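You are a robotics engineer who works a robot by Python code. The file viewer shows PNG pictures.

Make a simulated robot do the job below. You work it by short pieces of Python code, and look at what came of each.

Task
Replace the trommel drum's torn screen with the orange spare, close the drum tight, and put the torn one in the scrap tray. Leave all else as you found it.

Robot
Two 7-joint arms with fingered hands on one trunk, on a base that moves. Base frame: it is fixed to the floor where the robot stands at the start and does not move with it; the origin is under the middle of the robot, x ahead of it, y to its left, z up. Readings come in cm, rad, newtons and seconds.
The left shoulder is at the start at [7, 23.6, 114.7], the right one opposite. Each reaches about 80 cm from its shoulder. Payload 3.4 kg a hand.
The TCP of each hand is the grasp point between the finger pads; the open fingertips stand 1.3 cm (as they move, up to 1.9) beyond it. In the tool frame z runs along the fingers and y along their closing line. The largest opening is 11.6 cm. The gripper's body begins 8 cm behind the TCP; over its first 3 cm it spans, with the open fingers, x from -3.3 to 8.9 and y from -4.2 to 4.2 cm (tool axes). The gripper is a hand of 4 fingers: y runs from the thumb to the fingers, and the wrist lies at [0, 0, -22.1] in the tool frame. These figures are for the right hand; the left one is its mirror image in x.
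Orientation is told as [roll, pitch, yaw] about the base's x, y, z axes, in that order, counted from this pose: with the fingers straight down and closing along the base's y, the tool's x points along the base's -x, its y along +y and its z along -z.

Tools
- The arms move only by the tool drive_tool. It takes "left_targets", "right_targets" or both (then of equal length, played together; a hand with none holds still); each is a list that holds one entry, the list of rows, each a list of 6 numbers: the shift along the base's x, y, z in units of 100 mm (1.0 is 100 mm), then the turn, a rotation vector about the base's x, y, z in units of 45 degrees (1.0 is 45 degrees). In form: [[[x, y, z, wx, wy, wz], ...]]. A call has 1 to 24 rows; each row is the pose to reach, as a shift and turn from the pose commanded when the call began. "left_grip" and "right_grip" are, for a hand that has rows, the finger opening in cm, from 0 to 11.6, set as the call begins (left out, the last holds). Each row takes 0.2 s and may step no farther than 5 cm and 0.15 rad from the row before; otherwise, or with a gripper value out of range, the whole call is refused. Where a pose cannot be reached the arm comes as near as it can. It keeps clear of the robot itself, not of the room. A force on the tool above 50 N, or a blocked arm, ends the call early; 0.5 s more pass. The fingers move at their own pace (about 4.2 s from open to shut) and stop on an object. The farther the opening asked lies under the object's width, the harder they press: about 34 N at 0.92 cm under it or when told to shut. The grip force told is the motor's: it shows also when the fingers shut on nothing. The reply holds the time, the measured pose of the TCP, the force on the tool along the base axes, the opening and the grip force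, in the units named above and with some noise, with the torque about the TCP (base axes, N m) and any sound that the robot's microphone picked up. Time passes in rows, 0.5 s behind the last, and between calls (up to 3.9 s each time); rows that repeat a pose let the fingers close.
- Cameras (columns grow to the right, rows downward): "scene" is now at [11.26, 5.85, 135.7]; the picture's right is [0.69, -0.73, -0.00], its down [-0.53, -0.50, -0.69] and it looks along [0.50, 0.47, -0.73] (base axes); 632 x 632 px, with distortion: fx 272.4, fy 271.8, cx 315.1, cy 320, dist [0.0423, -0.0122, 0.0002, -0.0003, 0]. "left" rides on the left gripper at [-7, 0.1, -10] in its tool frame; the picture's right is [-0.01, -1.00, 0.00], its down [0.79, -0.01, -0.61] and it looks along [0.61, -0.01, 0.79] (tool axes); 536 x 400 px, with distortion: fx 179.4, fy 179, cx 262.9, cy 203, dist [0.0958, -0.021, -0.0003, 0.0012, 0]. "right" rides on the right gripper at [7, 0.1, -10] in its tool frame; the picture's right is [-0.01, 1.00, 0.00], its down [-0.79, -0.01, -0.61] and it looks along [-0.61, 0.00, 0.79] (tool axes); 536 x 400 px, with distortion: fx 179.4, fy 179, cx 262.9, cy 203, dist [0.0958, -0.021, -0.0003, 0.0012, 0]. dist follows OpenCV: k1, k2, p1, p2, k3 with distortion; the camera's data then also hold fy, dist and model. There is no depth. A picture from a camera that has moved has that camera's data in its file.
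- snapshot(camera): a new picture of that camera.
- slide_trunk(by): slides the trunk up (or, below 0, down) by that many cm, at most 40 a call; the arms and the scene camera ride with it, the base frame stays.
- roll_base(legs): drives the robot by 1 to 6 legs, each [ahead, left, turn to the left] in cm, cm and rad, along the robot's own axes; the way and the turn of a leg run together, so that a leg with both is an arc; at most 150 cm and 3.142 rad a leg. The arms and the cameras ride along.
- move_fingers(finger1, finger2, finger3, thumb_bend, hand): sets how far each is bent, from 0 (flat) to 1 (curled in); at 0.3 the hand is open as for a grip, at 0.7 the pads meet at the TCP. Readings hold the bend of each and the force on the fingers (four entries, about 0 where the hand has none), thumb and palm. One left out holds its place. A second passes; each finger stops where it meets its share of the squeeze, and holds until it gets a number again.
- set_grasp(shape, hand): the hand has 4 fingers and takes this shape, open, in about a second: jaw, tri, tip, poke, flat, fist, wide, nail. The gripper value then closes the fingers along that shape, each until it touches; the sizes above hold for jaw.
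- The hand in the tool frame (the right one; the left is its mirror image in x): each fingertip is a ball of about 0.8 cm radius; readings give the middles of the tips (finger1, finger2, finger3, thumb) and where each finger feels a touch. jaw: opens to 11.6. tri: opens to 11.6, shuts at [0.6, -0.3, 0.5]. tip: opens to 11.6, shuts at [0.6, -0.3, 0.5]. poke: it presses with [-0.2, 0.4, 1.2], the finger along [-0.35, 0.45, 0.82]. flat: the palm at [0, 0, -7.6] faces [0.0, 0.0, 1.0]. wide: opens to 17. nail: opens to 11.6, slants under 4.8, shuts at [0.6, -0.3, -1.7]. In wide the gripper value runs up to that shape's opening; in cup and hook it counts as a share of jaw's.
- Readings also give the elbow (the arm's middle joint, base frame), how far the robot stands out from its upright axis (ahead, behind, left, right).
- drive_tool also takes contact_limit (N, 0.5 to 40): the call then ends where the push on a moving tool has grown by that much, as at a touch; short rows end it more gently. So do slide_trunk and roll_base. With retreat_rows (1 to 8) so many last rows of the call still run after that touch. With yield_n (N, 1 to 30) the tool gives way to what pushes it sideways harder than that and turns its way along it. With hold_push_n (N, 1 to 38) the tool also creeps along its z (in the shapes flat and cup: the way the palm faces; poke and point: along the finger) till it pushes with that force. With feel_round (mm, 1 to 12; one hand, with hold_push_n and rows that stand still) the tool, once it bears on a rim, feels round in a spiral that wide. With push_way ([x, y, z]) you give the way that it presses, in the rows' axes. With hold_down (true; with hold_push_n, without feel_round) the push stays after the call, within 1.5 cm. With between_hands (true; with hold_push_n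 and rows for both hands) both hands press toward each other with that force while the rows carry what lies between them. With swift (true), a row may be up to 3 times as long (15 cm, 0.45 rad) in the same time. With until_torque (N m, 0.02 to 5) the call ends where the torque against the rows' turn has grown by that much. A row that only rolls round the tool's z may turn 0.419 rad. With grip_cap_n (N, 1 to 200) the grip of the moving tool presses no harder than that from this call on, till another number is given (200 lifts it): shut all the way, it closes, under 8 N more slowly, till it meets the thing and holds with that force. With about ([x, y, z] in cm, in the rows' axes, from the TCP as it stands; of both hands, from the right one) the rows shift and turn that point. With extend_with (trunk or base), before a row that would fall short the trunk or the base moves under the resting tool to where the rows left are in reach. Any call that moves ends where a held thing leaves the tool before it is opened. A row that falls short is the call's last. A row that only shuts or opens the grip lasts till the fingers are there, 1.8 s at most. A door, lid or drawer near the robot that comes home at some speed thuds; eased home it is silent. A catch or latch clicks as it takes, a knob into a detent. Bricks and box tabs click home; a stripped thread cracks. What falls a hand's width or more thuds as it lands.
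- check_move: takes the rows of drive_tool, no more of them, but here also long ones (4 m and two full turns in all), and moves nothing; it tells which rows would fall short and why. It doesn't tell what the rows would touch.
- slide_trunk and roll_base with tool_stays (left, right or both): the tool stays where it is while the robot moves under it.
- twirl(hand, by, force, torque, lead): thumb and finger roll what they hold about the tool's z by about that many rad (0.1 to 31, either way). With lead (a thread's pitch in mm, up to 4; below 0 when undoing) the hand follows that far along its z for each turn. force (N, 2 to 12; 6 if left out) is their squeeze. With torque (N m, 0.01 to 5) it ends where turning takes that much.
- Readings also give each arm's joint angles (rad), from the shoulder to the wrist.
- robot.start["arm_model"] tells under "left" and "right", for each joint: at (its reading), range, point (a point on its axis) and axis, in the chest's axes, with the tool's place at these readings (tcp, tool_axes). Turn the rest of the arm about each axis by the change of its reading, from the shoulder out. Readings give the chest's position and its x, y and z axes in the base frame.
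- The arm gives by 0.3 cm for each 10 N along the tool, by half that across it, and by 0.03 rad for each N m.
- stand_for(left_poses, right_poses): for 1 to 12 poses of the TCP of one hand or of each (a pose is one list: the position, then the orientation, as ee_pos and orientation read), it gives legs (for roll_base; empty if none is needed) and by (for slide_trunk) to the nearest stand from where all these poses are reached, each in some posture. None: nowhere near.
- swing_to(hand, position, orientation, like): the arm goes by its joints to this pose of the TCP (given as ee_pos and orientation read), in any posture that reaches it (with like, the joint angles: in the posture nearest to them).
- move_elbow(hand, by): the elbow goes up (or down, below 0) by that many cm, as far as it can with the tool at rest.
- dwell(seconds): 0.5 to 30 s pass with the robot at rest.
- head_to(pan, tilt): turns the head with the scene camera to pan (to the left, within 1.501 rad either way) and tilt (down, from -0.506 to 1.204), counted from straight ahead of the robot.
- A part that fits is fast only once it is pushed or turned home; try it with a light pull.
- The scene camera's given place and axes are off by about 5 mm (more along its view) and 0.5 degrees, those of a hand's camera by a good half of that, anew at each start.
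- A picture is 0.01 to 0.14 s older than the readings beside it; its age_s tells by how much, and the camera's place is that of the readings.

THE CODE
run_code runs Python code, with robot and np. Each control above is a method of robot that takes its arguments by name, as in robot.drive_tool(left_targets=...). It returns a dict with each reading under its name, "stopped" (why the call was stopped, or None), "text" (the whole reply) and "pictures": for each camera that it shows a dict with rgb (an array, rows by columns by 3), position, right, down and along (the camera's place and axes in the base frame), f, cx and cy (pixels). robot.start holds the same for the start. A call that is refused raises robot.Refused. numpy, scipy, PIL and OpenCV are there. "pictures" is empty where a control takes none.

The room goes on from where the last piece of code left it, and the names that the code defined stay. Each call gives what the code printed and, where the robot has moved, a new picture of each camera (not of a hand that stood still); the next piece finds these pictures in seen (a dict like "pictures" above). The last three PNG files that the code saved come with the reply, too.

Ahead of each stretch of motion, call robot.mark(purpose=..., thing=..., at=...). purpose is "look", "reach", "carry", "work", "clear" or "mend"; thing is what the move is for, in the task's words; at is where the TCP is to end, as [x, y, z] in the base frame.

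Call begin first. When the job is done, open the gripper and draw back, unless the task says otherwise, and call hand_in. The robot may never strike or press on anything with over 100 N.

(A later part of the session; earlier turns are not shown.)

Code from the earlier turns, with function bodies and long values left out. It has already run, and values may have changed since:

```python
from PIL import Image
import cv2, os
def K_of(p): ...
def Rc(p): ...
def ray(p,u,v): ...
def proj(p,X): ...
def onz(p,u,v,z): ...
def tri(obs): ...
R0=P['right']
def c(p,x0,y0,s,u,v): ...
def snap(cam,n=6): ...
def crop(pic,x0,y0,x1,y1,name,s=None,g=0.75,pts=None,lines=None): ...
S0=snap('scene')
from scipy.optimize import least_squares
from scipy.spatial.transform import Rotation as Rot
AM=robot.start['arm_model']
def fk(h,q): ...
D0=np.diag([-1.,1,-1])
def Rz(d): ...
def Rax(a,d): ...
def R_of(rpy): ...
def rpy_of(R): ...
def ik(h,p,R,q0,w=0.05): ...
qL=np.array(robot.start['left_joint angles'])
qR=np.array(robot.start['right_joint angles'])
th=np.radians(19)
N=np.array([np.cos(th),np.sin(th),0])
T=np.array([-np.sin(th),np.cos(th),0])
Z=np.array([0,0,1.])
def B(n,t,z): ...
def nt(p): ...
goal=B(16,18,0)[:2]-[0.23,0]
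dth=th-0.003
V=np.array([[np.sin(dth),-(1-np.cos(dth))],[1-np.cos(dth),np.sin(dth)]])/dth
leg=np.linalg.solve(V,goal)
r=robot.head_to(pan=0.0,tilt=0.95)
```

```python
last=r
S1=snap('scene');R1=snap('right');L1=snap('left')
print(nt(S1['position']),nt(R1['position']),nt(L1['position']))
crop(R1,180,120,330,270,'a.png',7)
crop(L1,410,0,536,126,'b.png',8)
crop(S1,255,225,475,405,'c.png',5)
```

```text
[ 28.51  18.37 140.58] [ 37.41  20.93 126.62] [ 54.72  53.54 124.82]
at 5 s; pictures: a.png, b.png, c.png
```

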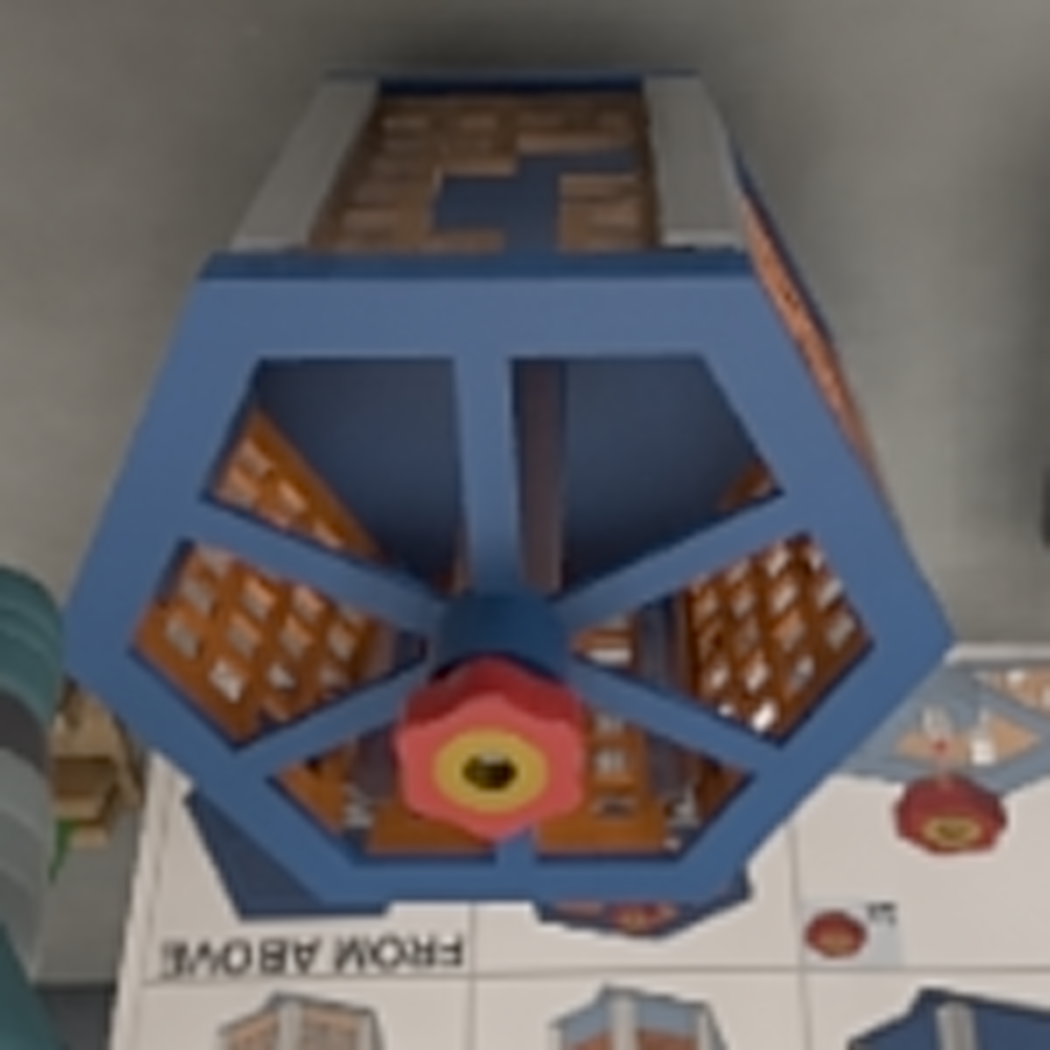

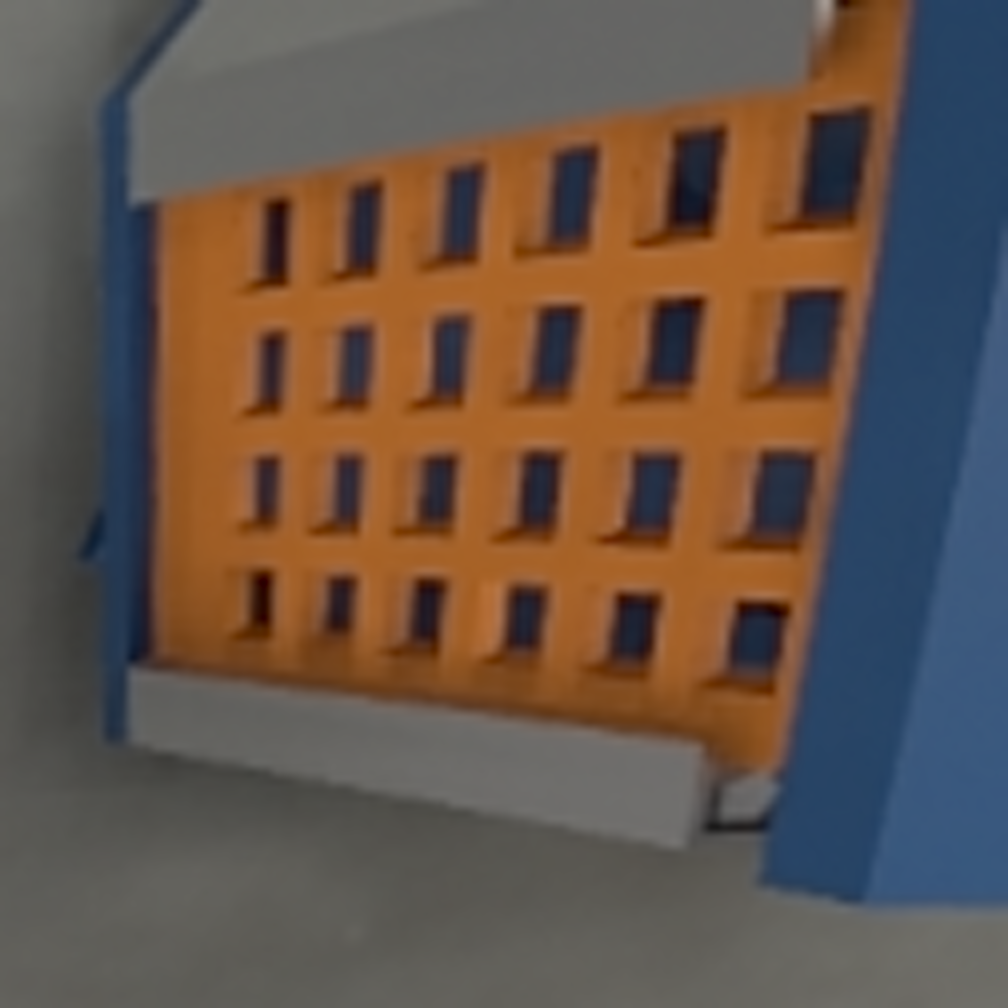

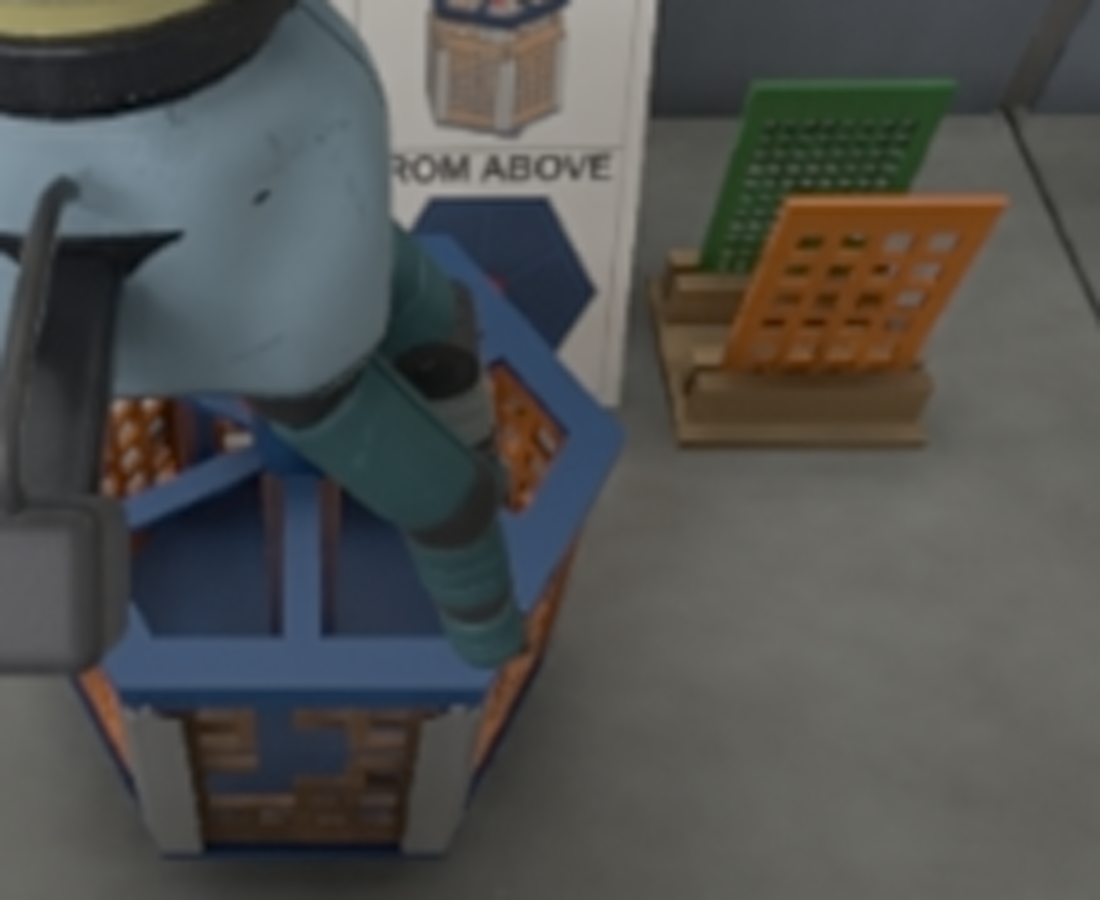

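```python
PIC={'S0':(S0,'scene'),'R0':(R0,'right'),'S1':(S1,'scene'),'R1':(R1,'right'),'L1':(L1,'left')}
OBS=[]
def add(pn,x0,y0,s,d,w=1):
    for k,(u,v) in d.items(): OBS.append((pn,k,x0+u/s-.5,y0+v/s-.5,w))
add('S0',280,230,8,{('lid',2):(72,468),('lid',3):(525,603),('lid',4):(880,412),('lid',5):(762,165),('lid',0):(392,70),('knob',):(457,152),('pb',3):(480,990),('pb',2):(120,862),('pb',4):(775,815),('fb',2,1):(168,876),('fb',3,-1):(423,970)})
add('R1',180,120,7,{('lid',3):(198,281),('lid',2):(755,277),('lid',1):(955,640),('knob',):(490,771),('sk',3):(211,255),('sk',2):(746,253),('pb',3):(327,82),('pb',2):(697,80),('fb',3,-1):(380,82),('fb',2,1):(643,80),('pt',3):(231,248),('pt',2):(743,243),('ft',3,-1):(305,247),('ft',2,1):(663,244)})
add('L1',410,0,8,{('lid',2):(865,904),('sk',2):(760,884),('pt',2):(688,848),('pb',2):(128,743),('fb',2,-1):(130,667),('ft',2,-1):(703,743),('pb',1):(130,93),('fb',1,1):(130,207),('ft',1,1):(808,78)})
add('S1',255,225,5,{('lid',3):(490,688),('lid',4):(627,432),('lid',5):(445,234),('pb',2):(165,852),('pb',3):(443,852),('fb',2,1):(203,852),('fb',3,-1):(402,852),('sp',1):(789,199),('sp',-1):(1008,198),('rack',):(679,447)})
add('S0',400,220,9,{('sp',1):(415,397),('sp',-1):(830,487),('rack',):(170,857)})
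add('R0',260,230,9,{('sp',1):(682,676),('sp',-1):(345,720),('rack',):(575,160)})
add('R0',400,140,4,{('knob',):(391,614)})
PAR=dict(cn=57.2,ct=17.3,yaw=0.,rl=11.4,zl=102.,zs=100.5,zk=106.3,rp=11.,zb=86.,zp=98.,fw=1.5,sn=71.8,st=-8.3,sz=99.4,sw=9.3,syaw=0.,rn=68.6,rt=-2.,rz=85.)
def hexp(P,r,k,z):
    a=np.radians(30+60*k+P['yaw']);return B(P['cn']+r*np.cos(a),P['ct']+r*np.sin(a),z)
def point(P,k):
    t=k[0]
    if t=='lid':return hexp(P,P['rl'],k[1],P['zl'])
    if t=='sk':return hexp(P,P['rl'],k[1],P['zs'])
    if t=='knob':return hexp(P,0,0,P['zk'])
    if t=='stud':return hexp(P,0,0,P['zst'])
    if t in('pb','pt'):return hexp(P,P['rp'],k[1],P['zb'] if t=='pb' else P['zp'])
    if t in('fb','ft'):
        z=P['zb'] if t=='fb' else P['zp'];a=hexp(P,P['rp'],k[1],z);b=hexp(P,P['rp'],k[1]+k[2],z);return a+(b-a)*P['fw']/P['rp']
    if t=='sp':
        a=np.radians(P['syaw']);return B(P['sn']-k[1]*P['sw']/2*np.sin(a),P['st']+k[1]*P['sw']/2*np.cos(a),P['sz'])
    if t=='rack':return B(P['rn'],P['rt'],P['rz'])
    if t=='scr':
        a=np.radians(60*k[1]+P['yaw']);w=k[2]*P['sw']/2
        return B(P['cn']+P['ap']*np.cos(a)-w*np.sin(a),P['ct']+P['ap']*np.sin(a)+w*np.cos(a),P['zt'])
    if t=='free':return B(P[k[1]+'_n'],P[k[1]+'_t'],P[k[1]+'_z'])
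CE={k:np.zeros(6) for k in('scene','right','left')}
def cor(p,cam,e=None):
    e=CE[cam] if e is None else e
    R=Rc(p);q=dict(p);q['position']=np.array(p['position'])+R@e[:3];R2=R@Rot.from_rotvec(e[3:]).as_matrix()
    q['right'],q['down'],q['along']=R2.T;return q
def bundle(show=1.0):
    keys=list(PAR);cams=list(CE)
    sg={'scene':np.array([.3,.3,.5,.006,.006,.006]),'right':np.array([.18,.18,.3,.0035,.0035,.0035])};sg['left']=sg['right']
    def f(x):
        P=dict(zip(keys,x));E={cm:x[len(keys)+6*i:len(keys)+6*i+6] for i,cm in enumerate(cams)}
        pc={n:cor(p,cm,E[cm]) for n,(p,cm) in PIC.items()}
        o=[(proj(pc[pn],point(P,k))[0]-[u,v])*w/0.5 for pn,k,u,v,w in OBS]
        return np.concatenate(o+[E[cm]/sg[cm] for cm in cams])
    s=least_squares(f,np.r_[[PAR[k] for k in keys],np.concatenate([CE[k] for k in cams])],x_scale='jac')
    sd=np.sqrt(np.diag(np.linalg.pinv(s.jac.T@s.jac)))
    for i,k in enumerate(keys):PAR[k]=float(s.x[i])
    for i,cm in enumerate(cams):CE[cm]=s.x[len(keys)+6*i:len(keys)+6*i+6];print(cm,CE[cm][:3],np.degrees(CE[cm][3:]))
    print(', '.join(f'{k}={PAR[k]:.2f}±{sd[i]:.2f}' for i,k in enumerate(keys)))
    e=s.fun[:2*len(OBS)].reshape(-1,2)*.5;print('rms',np.sqrt((e**2).mean()))
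    for o,ee in zip(OBS,e):
        if np.abs(ee).max()>show:print(o[:2],ee)
bundle()
R1c=cor(R1,'right')
for u,v in [(490,700),(565,712),(585,752),(578,800),(500,838),(412,805),(398,745),(430,712)]:
    p=nt(onz(*c(R1c,180,120,7,u,v),PAR['zk']))-[PAR['cn'],PAR['ct'],0];print(np.hypot(p[0],p[1]).round(2),np.degrees(np.arctan2(p[1],p[0])).round())
def ortho(p,o,eu,ev,hu,hv,name,ppc=60,g=.75,grid=1):
    us=np.arange(-hu,hu,1/ppc);vs=np.arange(-hv,hv,1/ppc);U,Vv=np.meshgrid(us,vs)
    q=proj(p,(o+U[...,None]*eu+Vv[...,None]*ev).reshape(-1,3)).reshape(U.shape+(2,)).astype(np.float32)
    a=cv2.remap(np.asarray(p['rgb'],np.float32),q[...,0],q[...,1],cv2.INTER_CUBIC)
    a=np.ascontiguousarray((np.clip(a/255,0,1)**g*255).astype(np.uint8))
    if grid:
        for i in np.arange(-int(hu),int(hu)+1,grid):
            for j in np.arange(-int(hv),int(hv)+1,grid):
                cv2.circle(a,(int(round((i+hu)*ppc)),int(round((j+hv)*ppc))),4 if i==0 and j==0 else 2,(0,255,0),-1)
    if name: Image.fromarray(a).save(name)
    return a
ortho(R1c,B(PAR['cn'],PAR['ct'],PAR['zk']),-T,-N,4,4,'a.png',100);
```

```text
scene [-0.19 -0.04  0.13] [0.14 0.15 0.34]
right [-0.06 -0.06  0.53] [ 0.01 -0.21  0.23]
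left [ 0.01  0.14 -0.28] [-0.12 -0.    0.  ]
cn=59.31±0.11, ct=18.04±0.11, yaw=-0.60±0.15, rl=11.96±0.04, zl=100.50±0.17, zs=99.07±0.18, zk=105.10±0.18, rp=11.66±0.05, zb=84.98±0.21, zp=97.62±0.17, fw=1.67±0.03, sn=73.99±0.22, st=-8.75±0.14, sz=98.08±0.23, sw=9.63±0.10, syaw=-0.76±0.98, rn=72.15±0.34, rt=-2.28±0.16, rz=82.17±0.37
rms 0.31913146036724704
('R1', ('pt', 2)) [-1.26 -0.68]
2.36 177.0
2.66 137.0
2.33 107.0
2.24 65.0
2.27 1.0
2.25 -63.0
2.34 -115.0
2.39 -148.0
at 5 s; pictures: a.png
```

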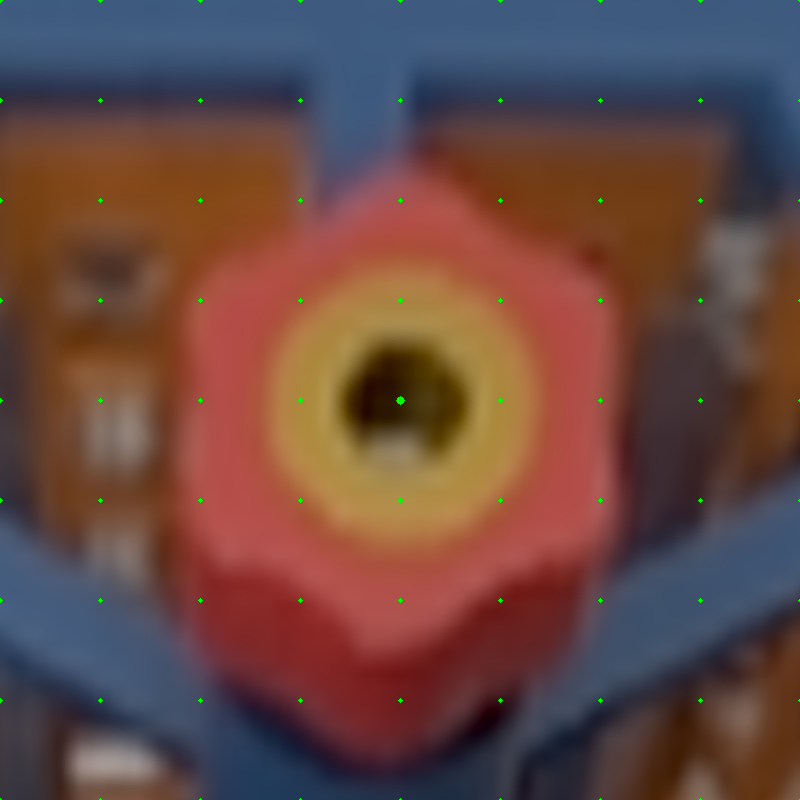

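```python
import copy
sv=(list(OBS),dict(PAR),copy.deepcopy(CE))
OBS[:]=[o for o in OBS if o[0] in('S1','R1','L1') and o[1][0] not in('sp','rack')];bundle()
OBS[:]=sv[0];PAR.update(sv[1]);CE.update(sv[2])
print('foot',nt(onz(*c(cor(L1,'left'),410,0,8,82,555),82.6)))
crop(S1,110,305,250,415,'a.png',7)
crop(R1,320,105,460,215,'b.png',7)
crop(L1,220,0,390,120,'c.png',6)
```

```text
code9:46: RuntimeWarning: invalid value encountered in sqrt
  sd=np.sqrt(np.diag(np.linalg.pinv(s.jac.T@s.jac)))
scene [-0.1  -0.1   0.17] [0.06 0.   0.1 ]
right [-0.09 -0.08  0.42] [-0.03 -0.06  0.02]
left [-0.05  0.16 -0.26] [-0.11  0.03 -0.  ]
cn=59.35±0.20, ct=18.09±0.18, yaw=-0.42±0.20, rl=12.01±0.10, zl=100.48±0.26, zs=99.05±0.27, zk=105.02±0.26, rp=11.72±0.10, zb=85.01±0.37, zp=97.62±0.27, fw=1.69±0.04, sn=10496.96±0.00, st=5856.86±nan, sz=2791.85±0.00, sw=16838.94±0.00, syaw=8130.35±nan, rn=-7521.41±0.00, rt=4124.87±nan, rz=1712.74±nan
rms 0.34610538647115274
('R1', ('pt', 2)) [-1.23 -0.57]
foot [52.62 25.28 82.6 ]
at 5 s; pictures: a.png, b.png, c.png
```

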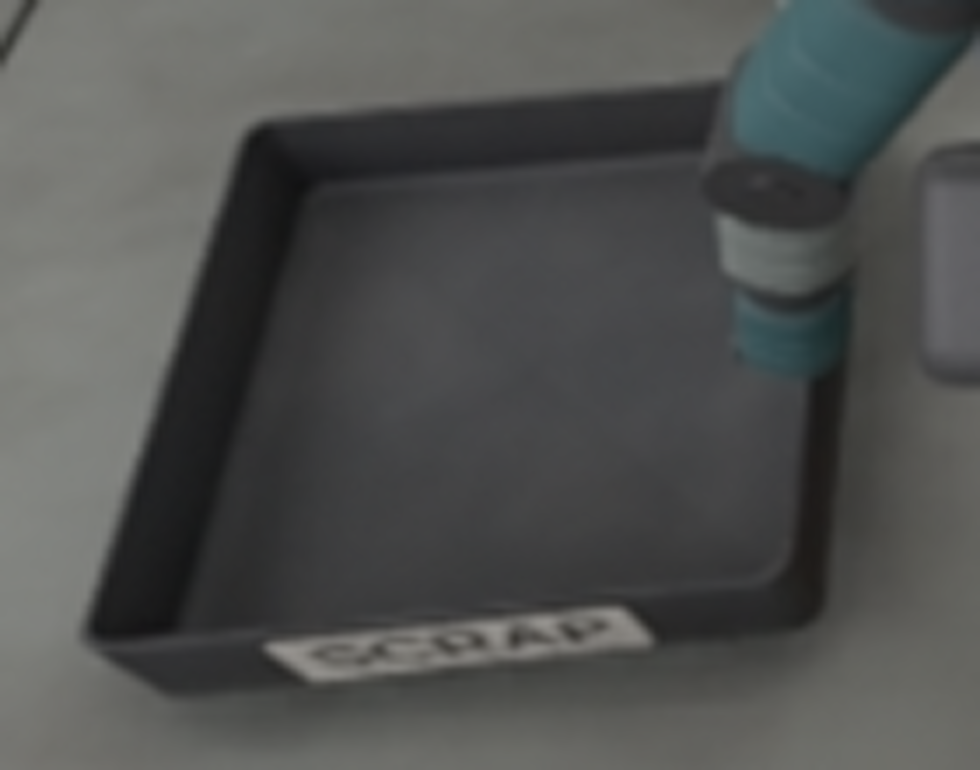

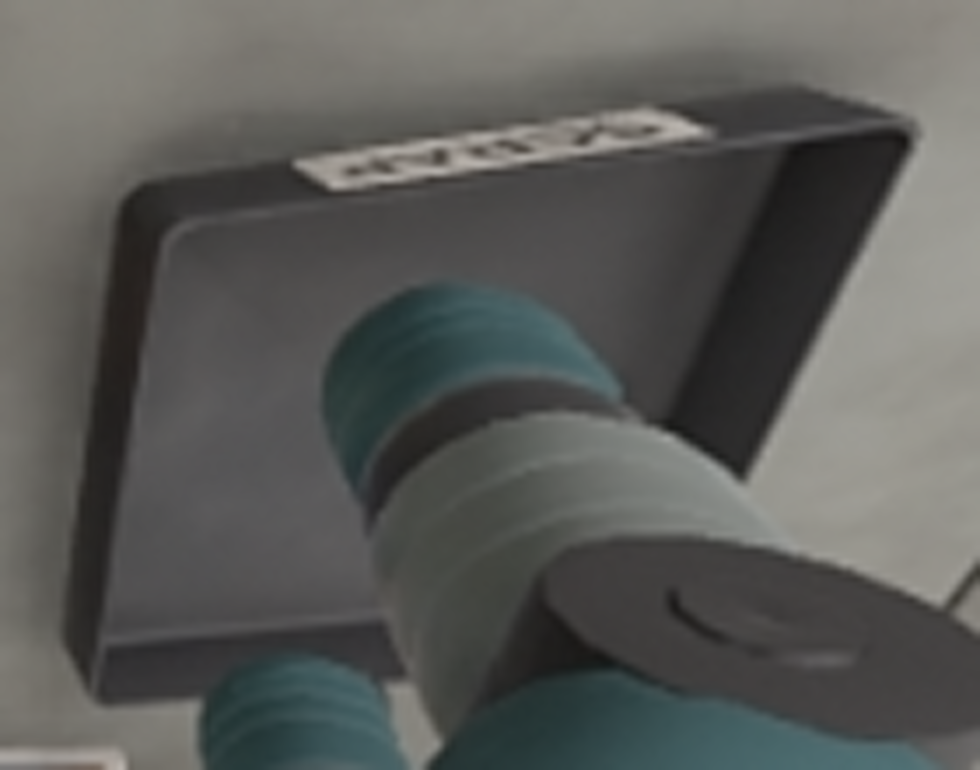

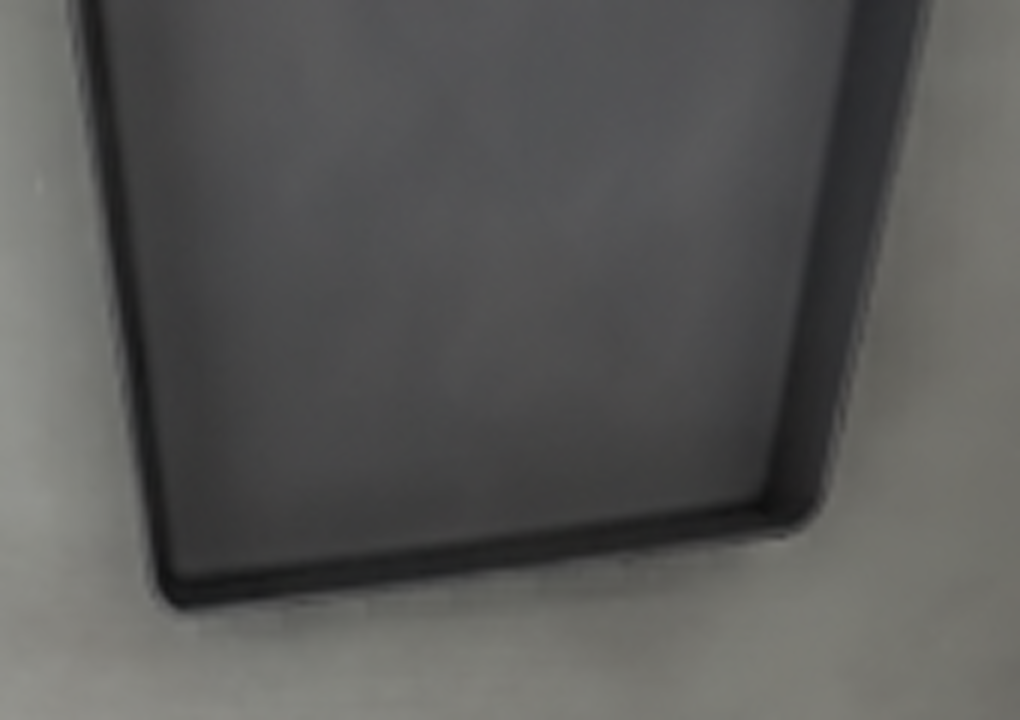

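```python
S0c,S1c,R1c,L1c=cor(S0,'scene'),cor(S1,'scene'),cor(R1,'right'),cor(L1,'left')
for nm,ob in {'rimFL':[c(S1c,110,305,7,84,640),c(R1c,320,105,7,916,122),c(L1c,220,0,6,163,606),c(S0c,175,250,9,92,416)],
 'rimFR':[c(S1c,110,305,7,785,573),c(R1c,320,105,7,170,228),c(L1c,220,0,6,817,523),c(S0c,175,250,9,675,572)],
 'rimBL':[c(S1c,110,305,7,250,124),c(S0c,175,250,9,430,86)],
 'botFL':[c(S1c,110,305,7,165,697),c(R1c,320,105,7,800,85),c(S0c,175,250,9,148,523)],
 'botFR':[c(S1c,110,305,7,820,622),c(R1c,320,105,7,127,190),c(S0c,175,250,9,697,660)],
 'floorBL':[c(S1c,110,305,7,305,188),c(S0c,175,250,9,455,175)]}.items():
    X,e=tri(ob);print(nm,nt(X),e)
print('rimBR',nt(onz(*c(R1c,320,105,7,92,703),86.5)))
from scipy.interpolate import PchipInterpolator
def pose(h,r=None):
    r=r or last; return np.array(r[h+'_ee_pos'],float),R_of(r[h+'_orientation'])
def RY(d): return Rz(19+d)@D0   # fingers down, yaw counted from the bench normal
def path(h,wps,rv=None,n=None,step=3.5,rstep=0.13,start=None,rfrac=(0,1),ease=0.5):
    """wps: base-frame points after the start; rv: total turn vector (rad) or end rotation matrix"""
    p0,R0_=start or pose(h)
    if rv is None: rv=np.zeros(3)
    rv=np.array(rv,float)
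    if rv.shape==(3,3): rv=Rot.from_matrix(rv@R0_.T).as_rotvec()
    W=np.array([p0]+list(wps));d=np.r_[0,np.cumsum(np.linalg.norm(np.diff(W,axis=0),axis=1)+1e-6)]
    f=PchipInterpolator(d/d[-1],W)
    for m in ([n] if n else range(1,25)):
        u=np.arange(m+1)/m;s=(1-ease)*u+ease*(3*u*u-2*u**3)
        Pp=f(s)-p0;sr=np.clip((u-rfrac[0])/(rfrac[1]-rfrac[0]),0,1);Rv=sr[:,None]*rv
        if np.linalg.norm(np.diff(Pp,axis=0),axis=1).max()<=step and np.linalg.norm(np.diff(Rv,axis=0),axis=1).max()<=rstep:break
    return np.c_[Pp[1:]/10,Rv[1:]/(np.pi/4)].tolist()
def show(r,hs=('left','right')):
    print('t',r['t'],'stopped:',r['stopped'],[l for l in r['text'].split('\n') if not l.startswith(('left_','right_','t:','trunk','robot x','stands','chest','head'))])
    for h in hs:
        p,R=pose(h,r);F=np.array(r[h+'_force']);Tq=np.array(r[h+'_torque'])
        print(h,'p',nt(p),'yaw',round(np.degrees(r[h+'_orientation'][2])-19,1),'zax',np.round(nt(R[:,2]),3).tolist(),'F',nt(F),'Tq',nt(Tq),'gap',r[h+'_finger_gap'],'grip',r[h+'_grasp_force'],'ff',r[h+'_finger forces'],'q',r[h+'_joint angles'],'el',nt(r[h+'_elbow']))
def drive(L=None,R=None,**k):
    global last
    if L is not None:k['left_targets']=[L]
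    if R is not None:k['right_targets']=[R]
    last=robot.drive_tool(**k);show(last,[h for h,x in(('left',L),('right',R)) if x is not None]);return last
CN,CT=PAR['cn'],PAR['ct']
Lr=path('left',[B(CN,CT,113)],rv=Z*np.radians(-151.3),n=20)
Rr=path('right',[B(50,-10,112)],rv=Z*np.radians(60),n=20)
print(robot.check_move(right_targets=[Rr])['text'])
print(robot.check_move(left_targets=[Lr],right_targets=[Rr])['text'])
ch=np.array(last['chest position']);CA=np.array(last['chest axes'])
rng=np.random.default_rng(0)
for i in range(8):
    rg=np.array(AM['left']['range']);q,e,el=ik('left',CA@(B(CN,CT,104.5)-ch),CA@RY(28),rng.uniform(rg[:,0],rg[:,1]));print(q,round(e,2),nt(ch+CA.T@el))
```

```text
rimFL [49.06 56.55 86.81] [0.2, 0.25, 0.08, 0.01]
rimFR [50.76 37.4  86.53] [0.1, 0.13, 0.1, 0.09]
rimBL [67.53 58.45 86.51] [0.06, 0.06]
botFL [48.9  56.33 82.67] [0.18, 0.18, 0.2]
botFR [50.66 37.33 82.89] [0.08, 0.07, 0.02]
floorBL [67.12 58.09 83.13] [0.05, 0.05]
rimBR [68.97 39.14 86.5 ]
every row is in reach
right fingertips at the last pose, as now bent (base frame): [[43.6, 6.1, 111.4], [44.4, 9.8, 111.4], [57.3, 7.2, 111.4], [56.5, 3.4, 111.4]]
left hand would fall short: row 15, 16, 17, 18, 19, 20 (row 15: joint 2 at its end (1 is at the shoulder); short by 1.1 cm and 0.07 rad; another posture of the arm reaches the last pose; with extend_with the robot looks for a place from which the rows are in reach)
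left fingertips at the last pose, as now bent (base frame): [[53.6, 30.3, 112.5], [56.1, 33.1, 112.5], [46.5, 42.1, 112.5], [43.9, 39.3, 112.5]]
right fingertips at the last pose, as now bent (base frame): [[43.6, 6.1, 111.4], [44.4, 9.8, 111.4], [57.3, 7.2, 111.4], [56.5, 3.4, 111.4]]
[ 1.92  0.29 -1.78  1.63 -1.24  1.45  0.22] 0.0 [ 48.8   46.53 129.33]
[ 1.23 -0.4   2.57  2.51 -2.86  2.01 -3.  ] 53.18 [ 46.54  32.27 109.92]
[ 1.71 -0.4   2.57  0.03  0.75  1.9  -0.66] 13.45 [ 48.87  32.24 121.94]
[-1.09  2.57  1.19  1.78  2.07 -1.25  3.  ] 9.51 [ 45.35  54.21 131.09]
[ 1.71 -0.4   2.57  0.03 -2.39 -1.9   2.48] 13.45 [ 48.87  32.24 121.94]
[ 0.45  2.57  0.88  2.51 -2.86 -1.   -3.  ] 35.96 [ 14.52  54.98 143.28]
[ 2.97 -0.4  -2.43  1.84 -2.86 -0.84 -3.  ] 21.46 [ 29.33  29.32 144.42]
[ 2.97 -0.4  -2.43  1.84 -2.86 -0.84 -3.  ] 21.46 [ 29.33  29.32 144.42]
at 5 s; pictures: scene
```

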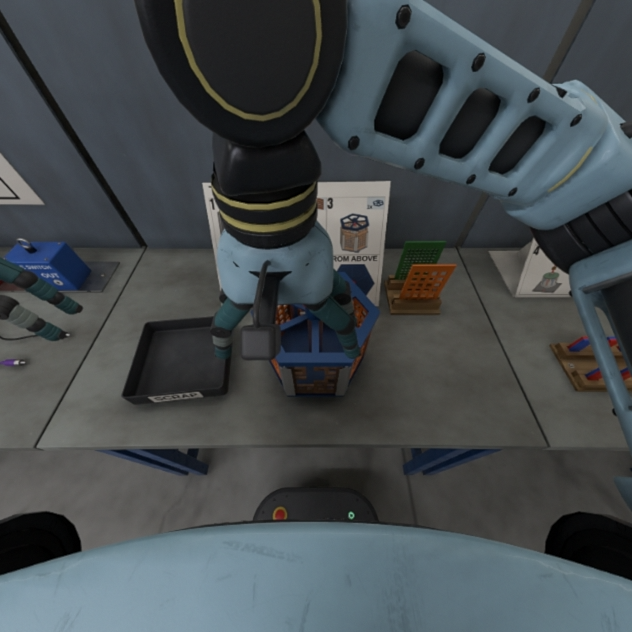

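```python
qa=np.array(last['left_joint angles'])
qb,e,el=ik('left',CA@(B(CN,CT,113)-ch),CA@RY(-151),np.array([1.92,.29,-1.78,1.63,-1.24,1.45,-2.9]),w=0.02);print(qb,e)
tr=np.array([nt(ch+CA.T@fk('left',qa+(qb-qa)*s)[0]) for s in np.linspace(0,1,9)]);print(tr)
assert tr[:,2].min()>108.5 and tr[:,0].max()<68
g=B(57,-5,112)
robot.mark(purpose='reach',thing='drum lid',at=g.tolist())
drive(R=path('right',[g],rv=RY(89.4)),right_grip=7.0)
g=B(CN,CT,113)
robot.mark(purpose='reach',thing='drum knob',at=g.tolist())
last=robot.swing_to(hand='left',position=g.tolist(),orientation=rpy_of(RY(-151)).tolist(),like=qb.tolist());show(last)
```

```text
[ 1.98  0.27 -1.6   1.53 -1.18  1.66 -2.93] 0.002253113220710229
[[ 47.51  53.33 115.09]
 [ 50.02  52.37 113.94]
 [ 52.98  49.53 112.88]
 [ 55.89  44.89 112.38]
 [ 58.12  38.91 112.54]
 [ 59.25  32.39 113.03]
 [ 59.38  26.25 113.36]
 [ 59.11  21.3  113.27]
 [ 59.31  18.04 113.  ]]
t 8.3 stopped: None ["right joints allow a turn about the tool's z of: [5.236, -0.873]"]
right p [ 56.86  -5.25 111.84] yaw 89.4 zax [-0.0, -0.003, -1.0] F [-0.41 -0.28 -0.3 ] Tq [ 0.01 -0.    0.02] gap 7.04 grip 0.1 ff [0.0, 0.0, 0.1, 0.1, 0.1, 0.0] q [1.716, 1.023, -1.307, 1.972, 1.798, -1.892, -2.149] el [ 38.62 -27.41 123.74]
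t 12.0 stopped: None []
left p [ 59.31  18.   112.96] yaw -151.2 zax [0.001, -0.0, -1.0] F [-0.58 -1.39 -0.3 ] Tq [ 0.01  0.02 -0.01] gap 11.59 grip 0.1 ff [0.0, 0.0, 0.1, 0.1, 0.0, 0.0] q [1.95, 0.283, -1.564, 1.548, -1.213, 1.686, -2.909] el [ 48.52  46.35 130.65]
right p [ 56.88  -5.46 112.05] yaw 89.2 zax [-0.002, 0.001, -1.0] F [-0.29 -0.22 -0.2 ] Tq [-0.01  0.    0.03] gap 7.04 grip 0.1 ff [0.0, 0.1, 0.0, 0.0, 0.0, 0.0] q [1.744, 1.028, -1.333, 1.972, 1.812, -1.883, -2.147] el [ 38.23 -27.68 123.98]
at 12 s; pictures: scene, right, left
```

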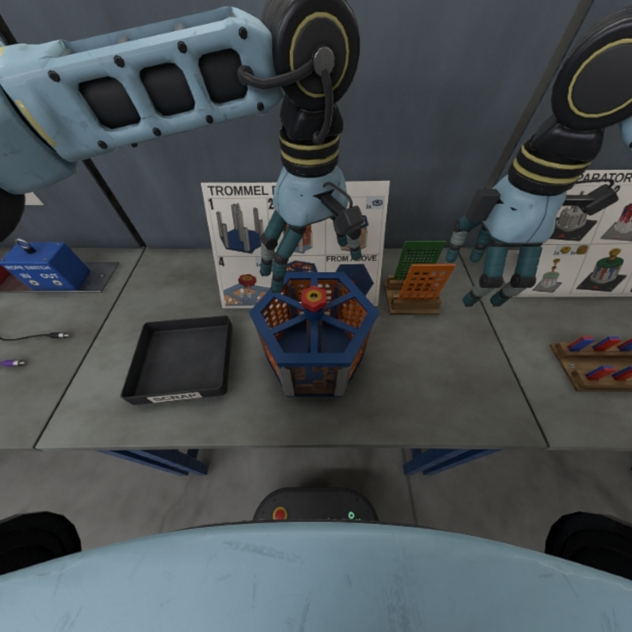

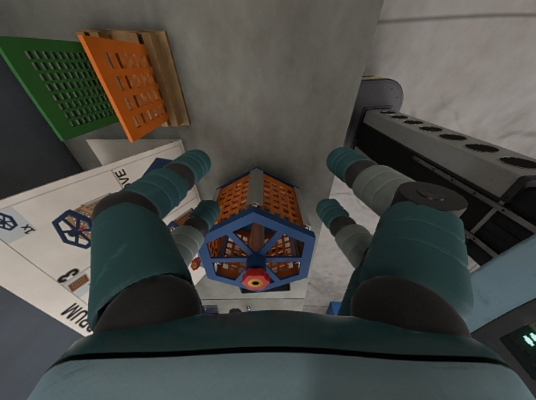

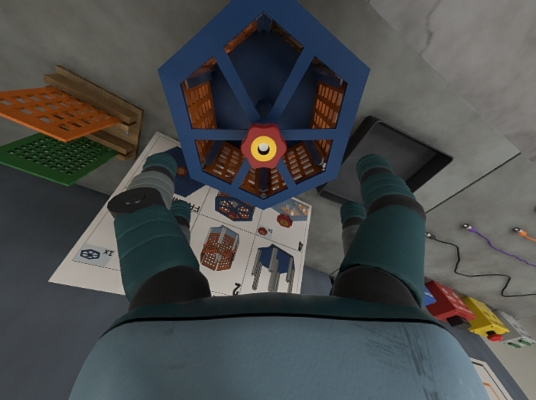

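```python
S2=snap('scene');R2=snap('right');L2=snap('left')
crop(L2,150,0,380,220,'a.png',5)
crop(R2,190,160,330,300,'b.png',8)
crop(R2,0,20,200,150,'c.png',6)
```

```text
at 12 s; pictures: a.png, b.png, c.png
```

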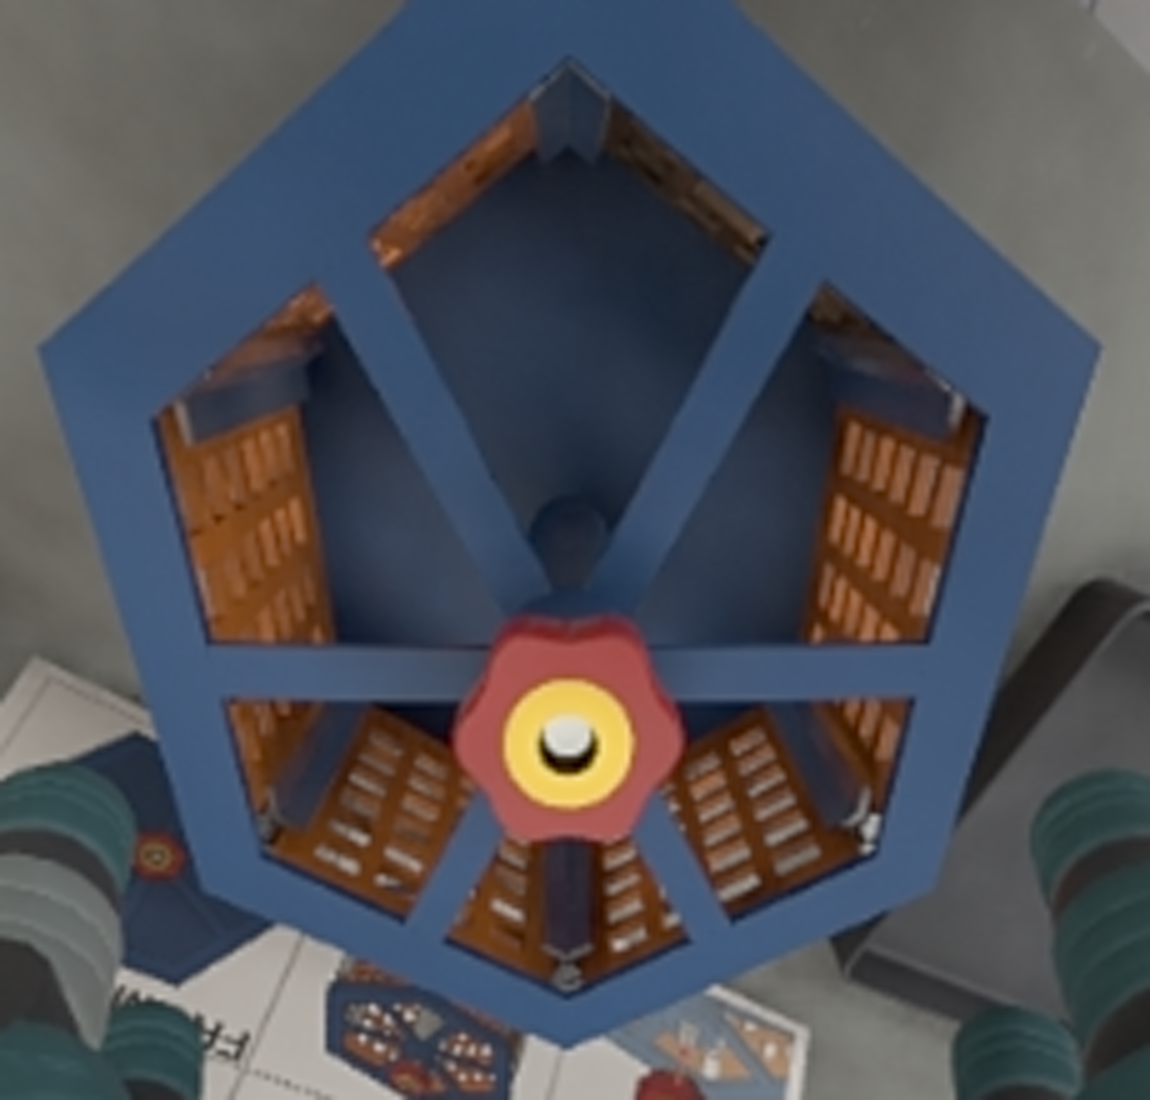

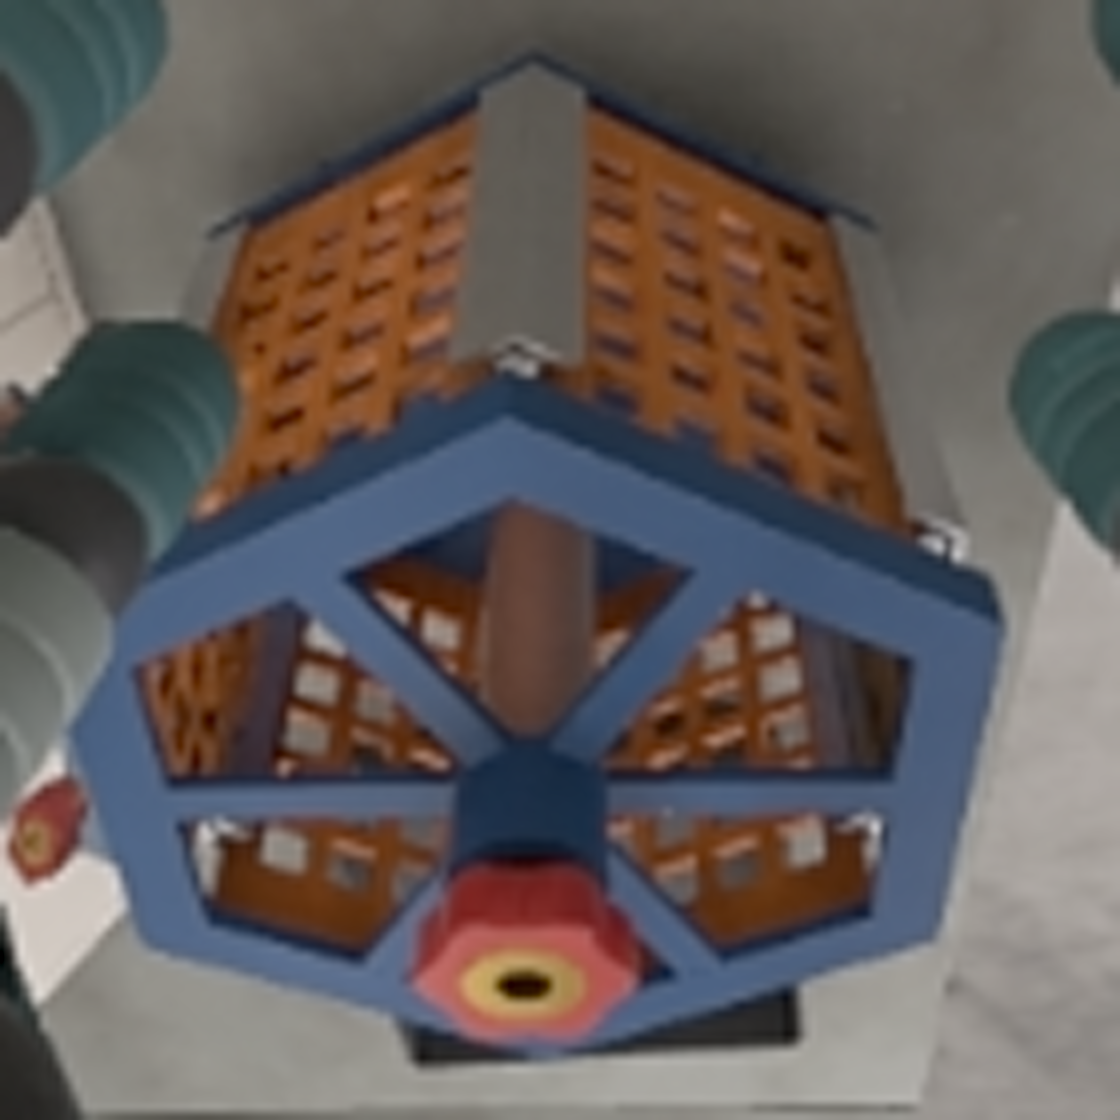

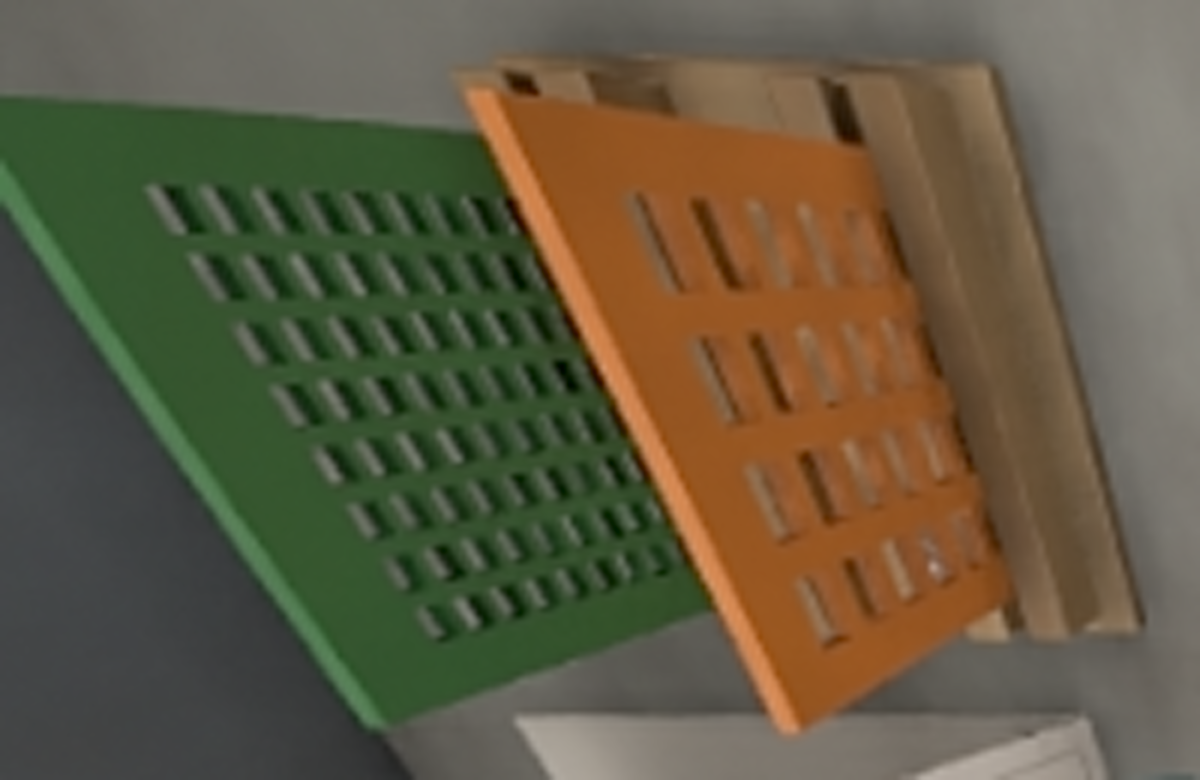

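```python
PIC.update(S2=(S2,'scene'),R2=(R2,'right'),L2=(L2,'left'))
add('L2',150,0,5,{('lid',4):(38,348),('lid',2):(1102,346),('lid',5):(204,890),('lid',1):(933,889),('lid',0):(568,1050),('knob',):(569,744)})
add('R2',190,160,8,{('lid',4):(515,415),('lid',3):(1005,628),('lid',2):(938,938),('lid',0):(145,945),('knob',):(524,985),('pb',4):(533,66),('fb',4,1):(481,93),('fb',4,-1):(585,93),('pt',4):(520,335)})
add('R2',0,20,6,{('sp',-1):(481,88),('sp',1):(792,733),('rack',):(1146,630)})
bundle()
CN,CT=PAR['cn'],PAR['ct']
R2c,L2c,S1c,S0c=cor(R2,'right'),cor(L2,'left'),cor(S1,'scene'),cor(S0,'scene')
X,e=tri([c(R2c,0,20,6,378,728),c(S1c,255,225,5,753,82)]);print('green L',nt(X),e)
print('thick',[nt(onz(*c(R2c,0,20,6,u,v),PAR['sz'])) for u,v in[(466,88),(496,90),(780,733),(803,733)]])
def circ(r,z,cn=None,ct=None,k=24):
    a=np.linspace(0,2*np.pi,k+1);p=[B((cn or CN)+r*np.cos(x),(ct or CT)+r*np.sin(x),z) for x in a];return list(zip(p[:-1],p[1:]))
ln=circ(2.47,PAR['zk'],k=6)+circ(2.47,PAR['zk']-1.6,k=6)+circ(1.8,PAR['zl'])
crop(R2c,230,240,285,295,'a.png',16,lines=ln)
crop(S0c,315,235,360,280,'b.png',20,lines=ln)
```

```text
scene [ 0.02 -0.04 -0.01] [-0.01  0.2   0.41]
right [-0.19  0.01  0.46] [ 0.18 -0.42  0.26]
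left [-0.25  0.3  -0.35] [-0.06  0.2  -0.01]
cn=59.35±0.02, ct=17.78±0.02, yaw=-0.66±0.09, rl=12.05±0.02, zl=100.37±0.15, zs=98.95±0.16, zk=105.00±0.16, rp=11.76±0.04, zb=84.73±0.17, zp=97.47±0.16, fw=1.68±0.03, sn=73.96±0.10, st=-9.15±0.05, sz=97.93±0.19, sw=9.65±0.07, syaw=-1.16±0.43, rn=72.14±0.14, rt=-2.59±0.07, rz=82.01±0.25
rms 0.37356364512905826
('R1', ('pt', 2)) [-1.19 -1.02]
green L [82.26 -4.44 97.82] [0.02, 0.02]
thick [array([ 74.06, -13.99,  97.93]), array([ 73.63, -13.97,  97.93]), array([74.28, -4.37, 97.93]), array([73.81, -4.37, 97.93])]
at 12 s; pictures: a.png, b.png
```

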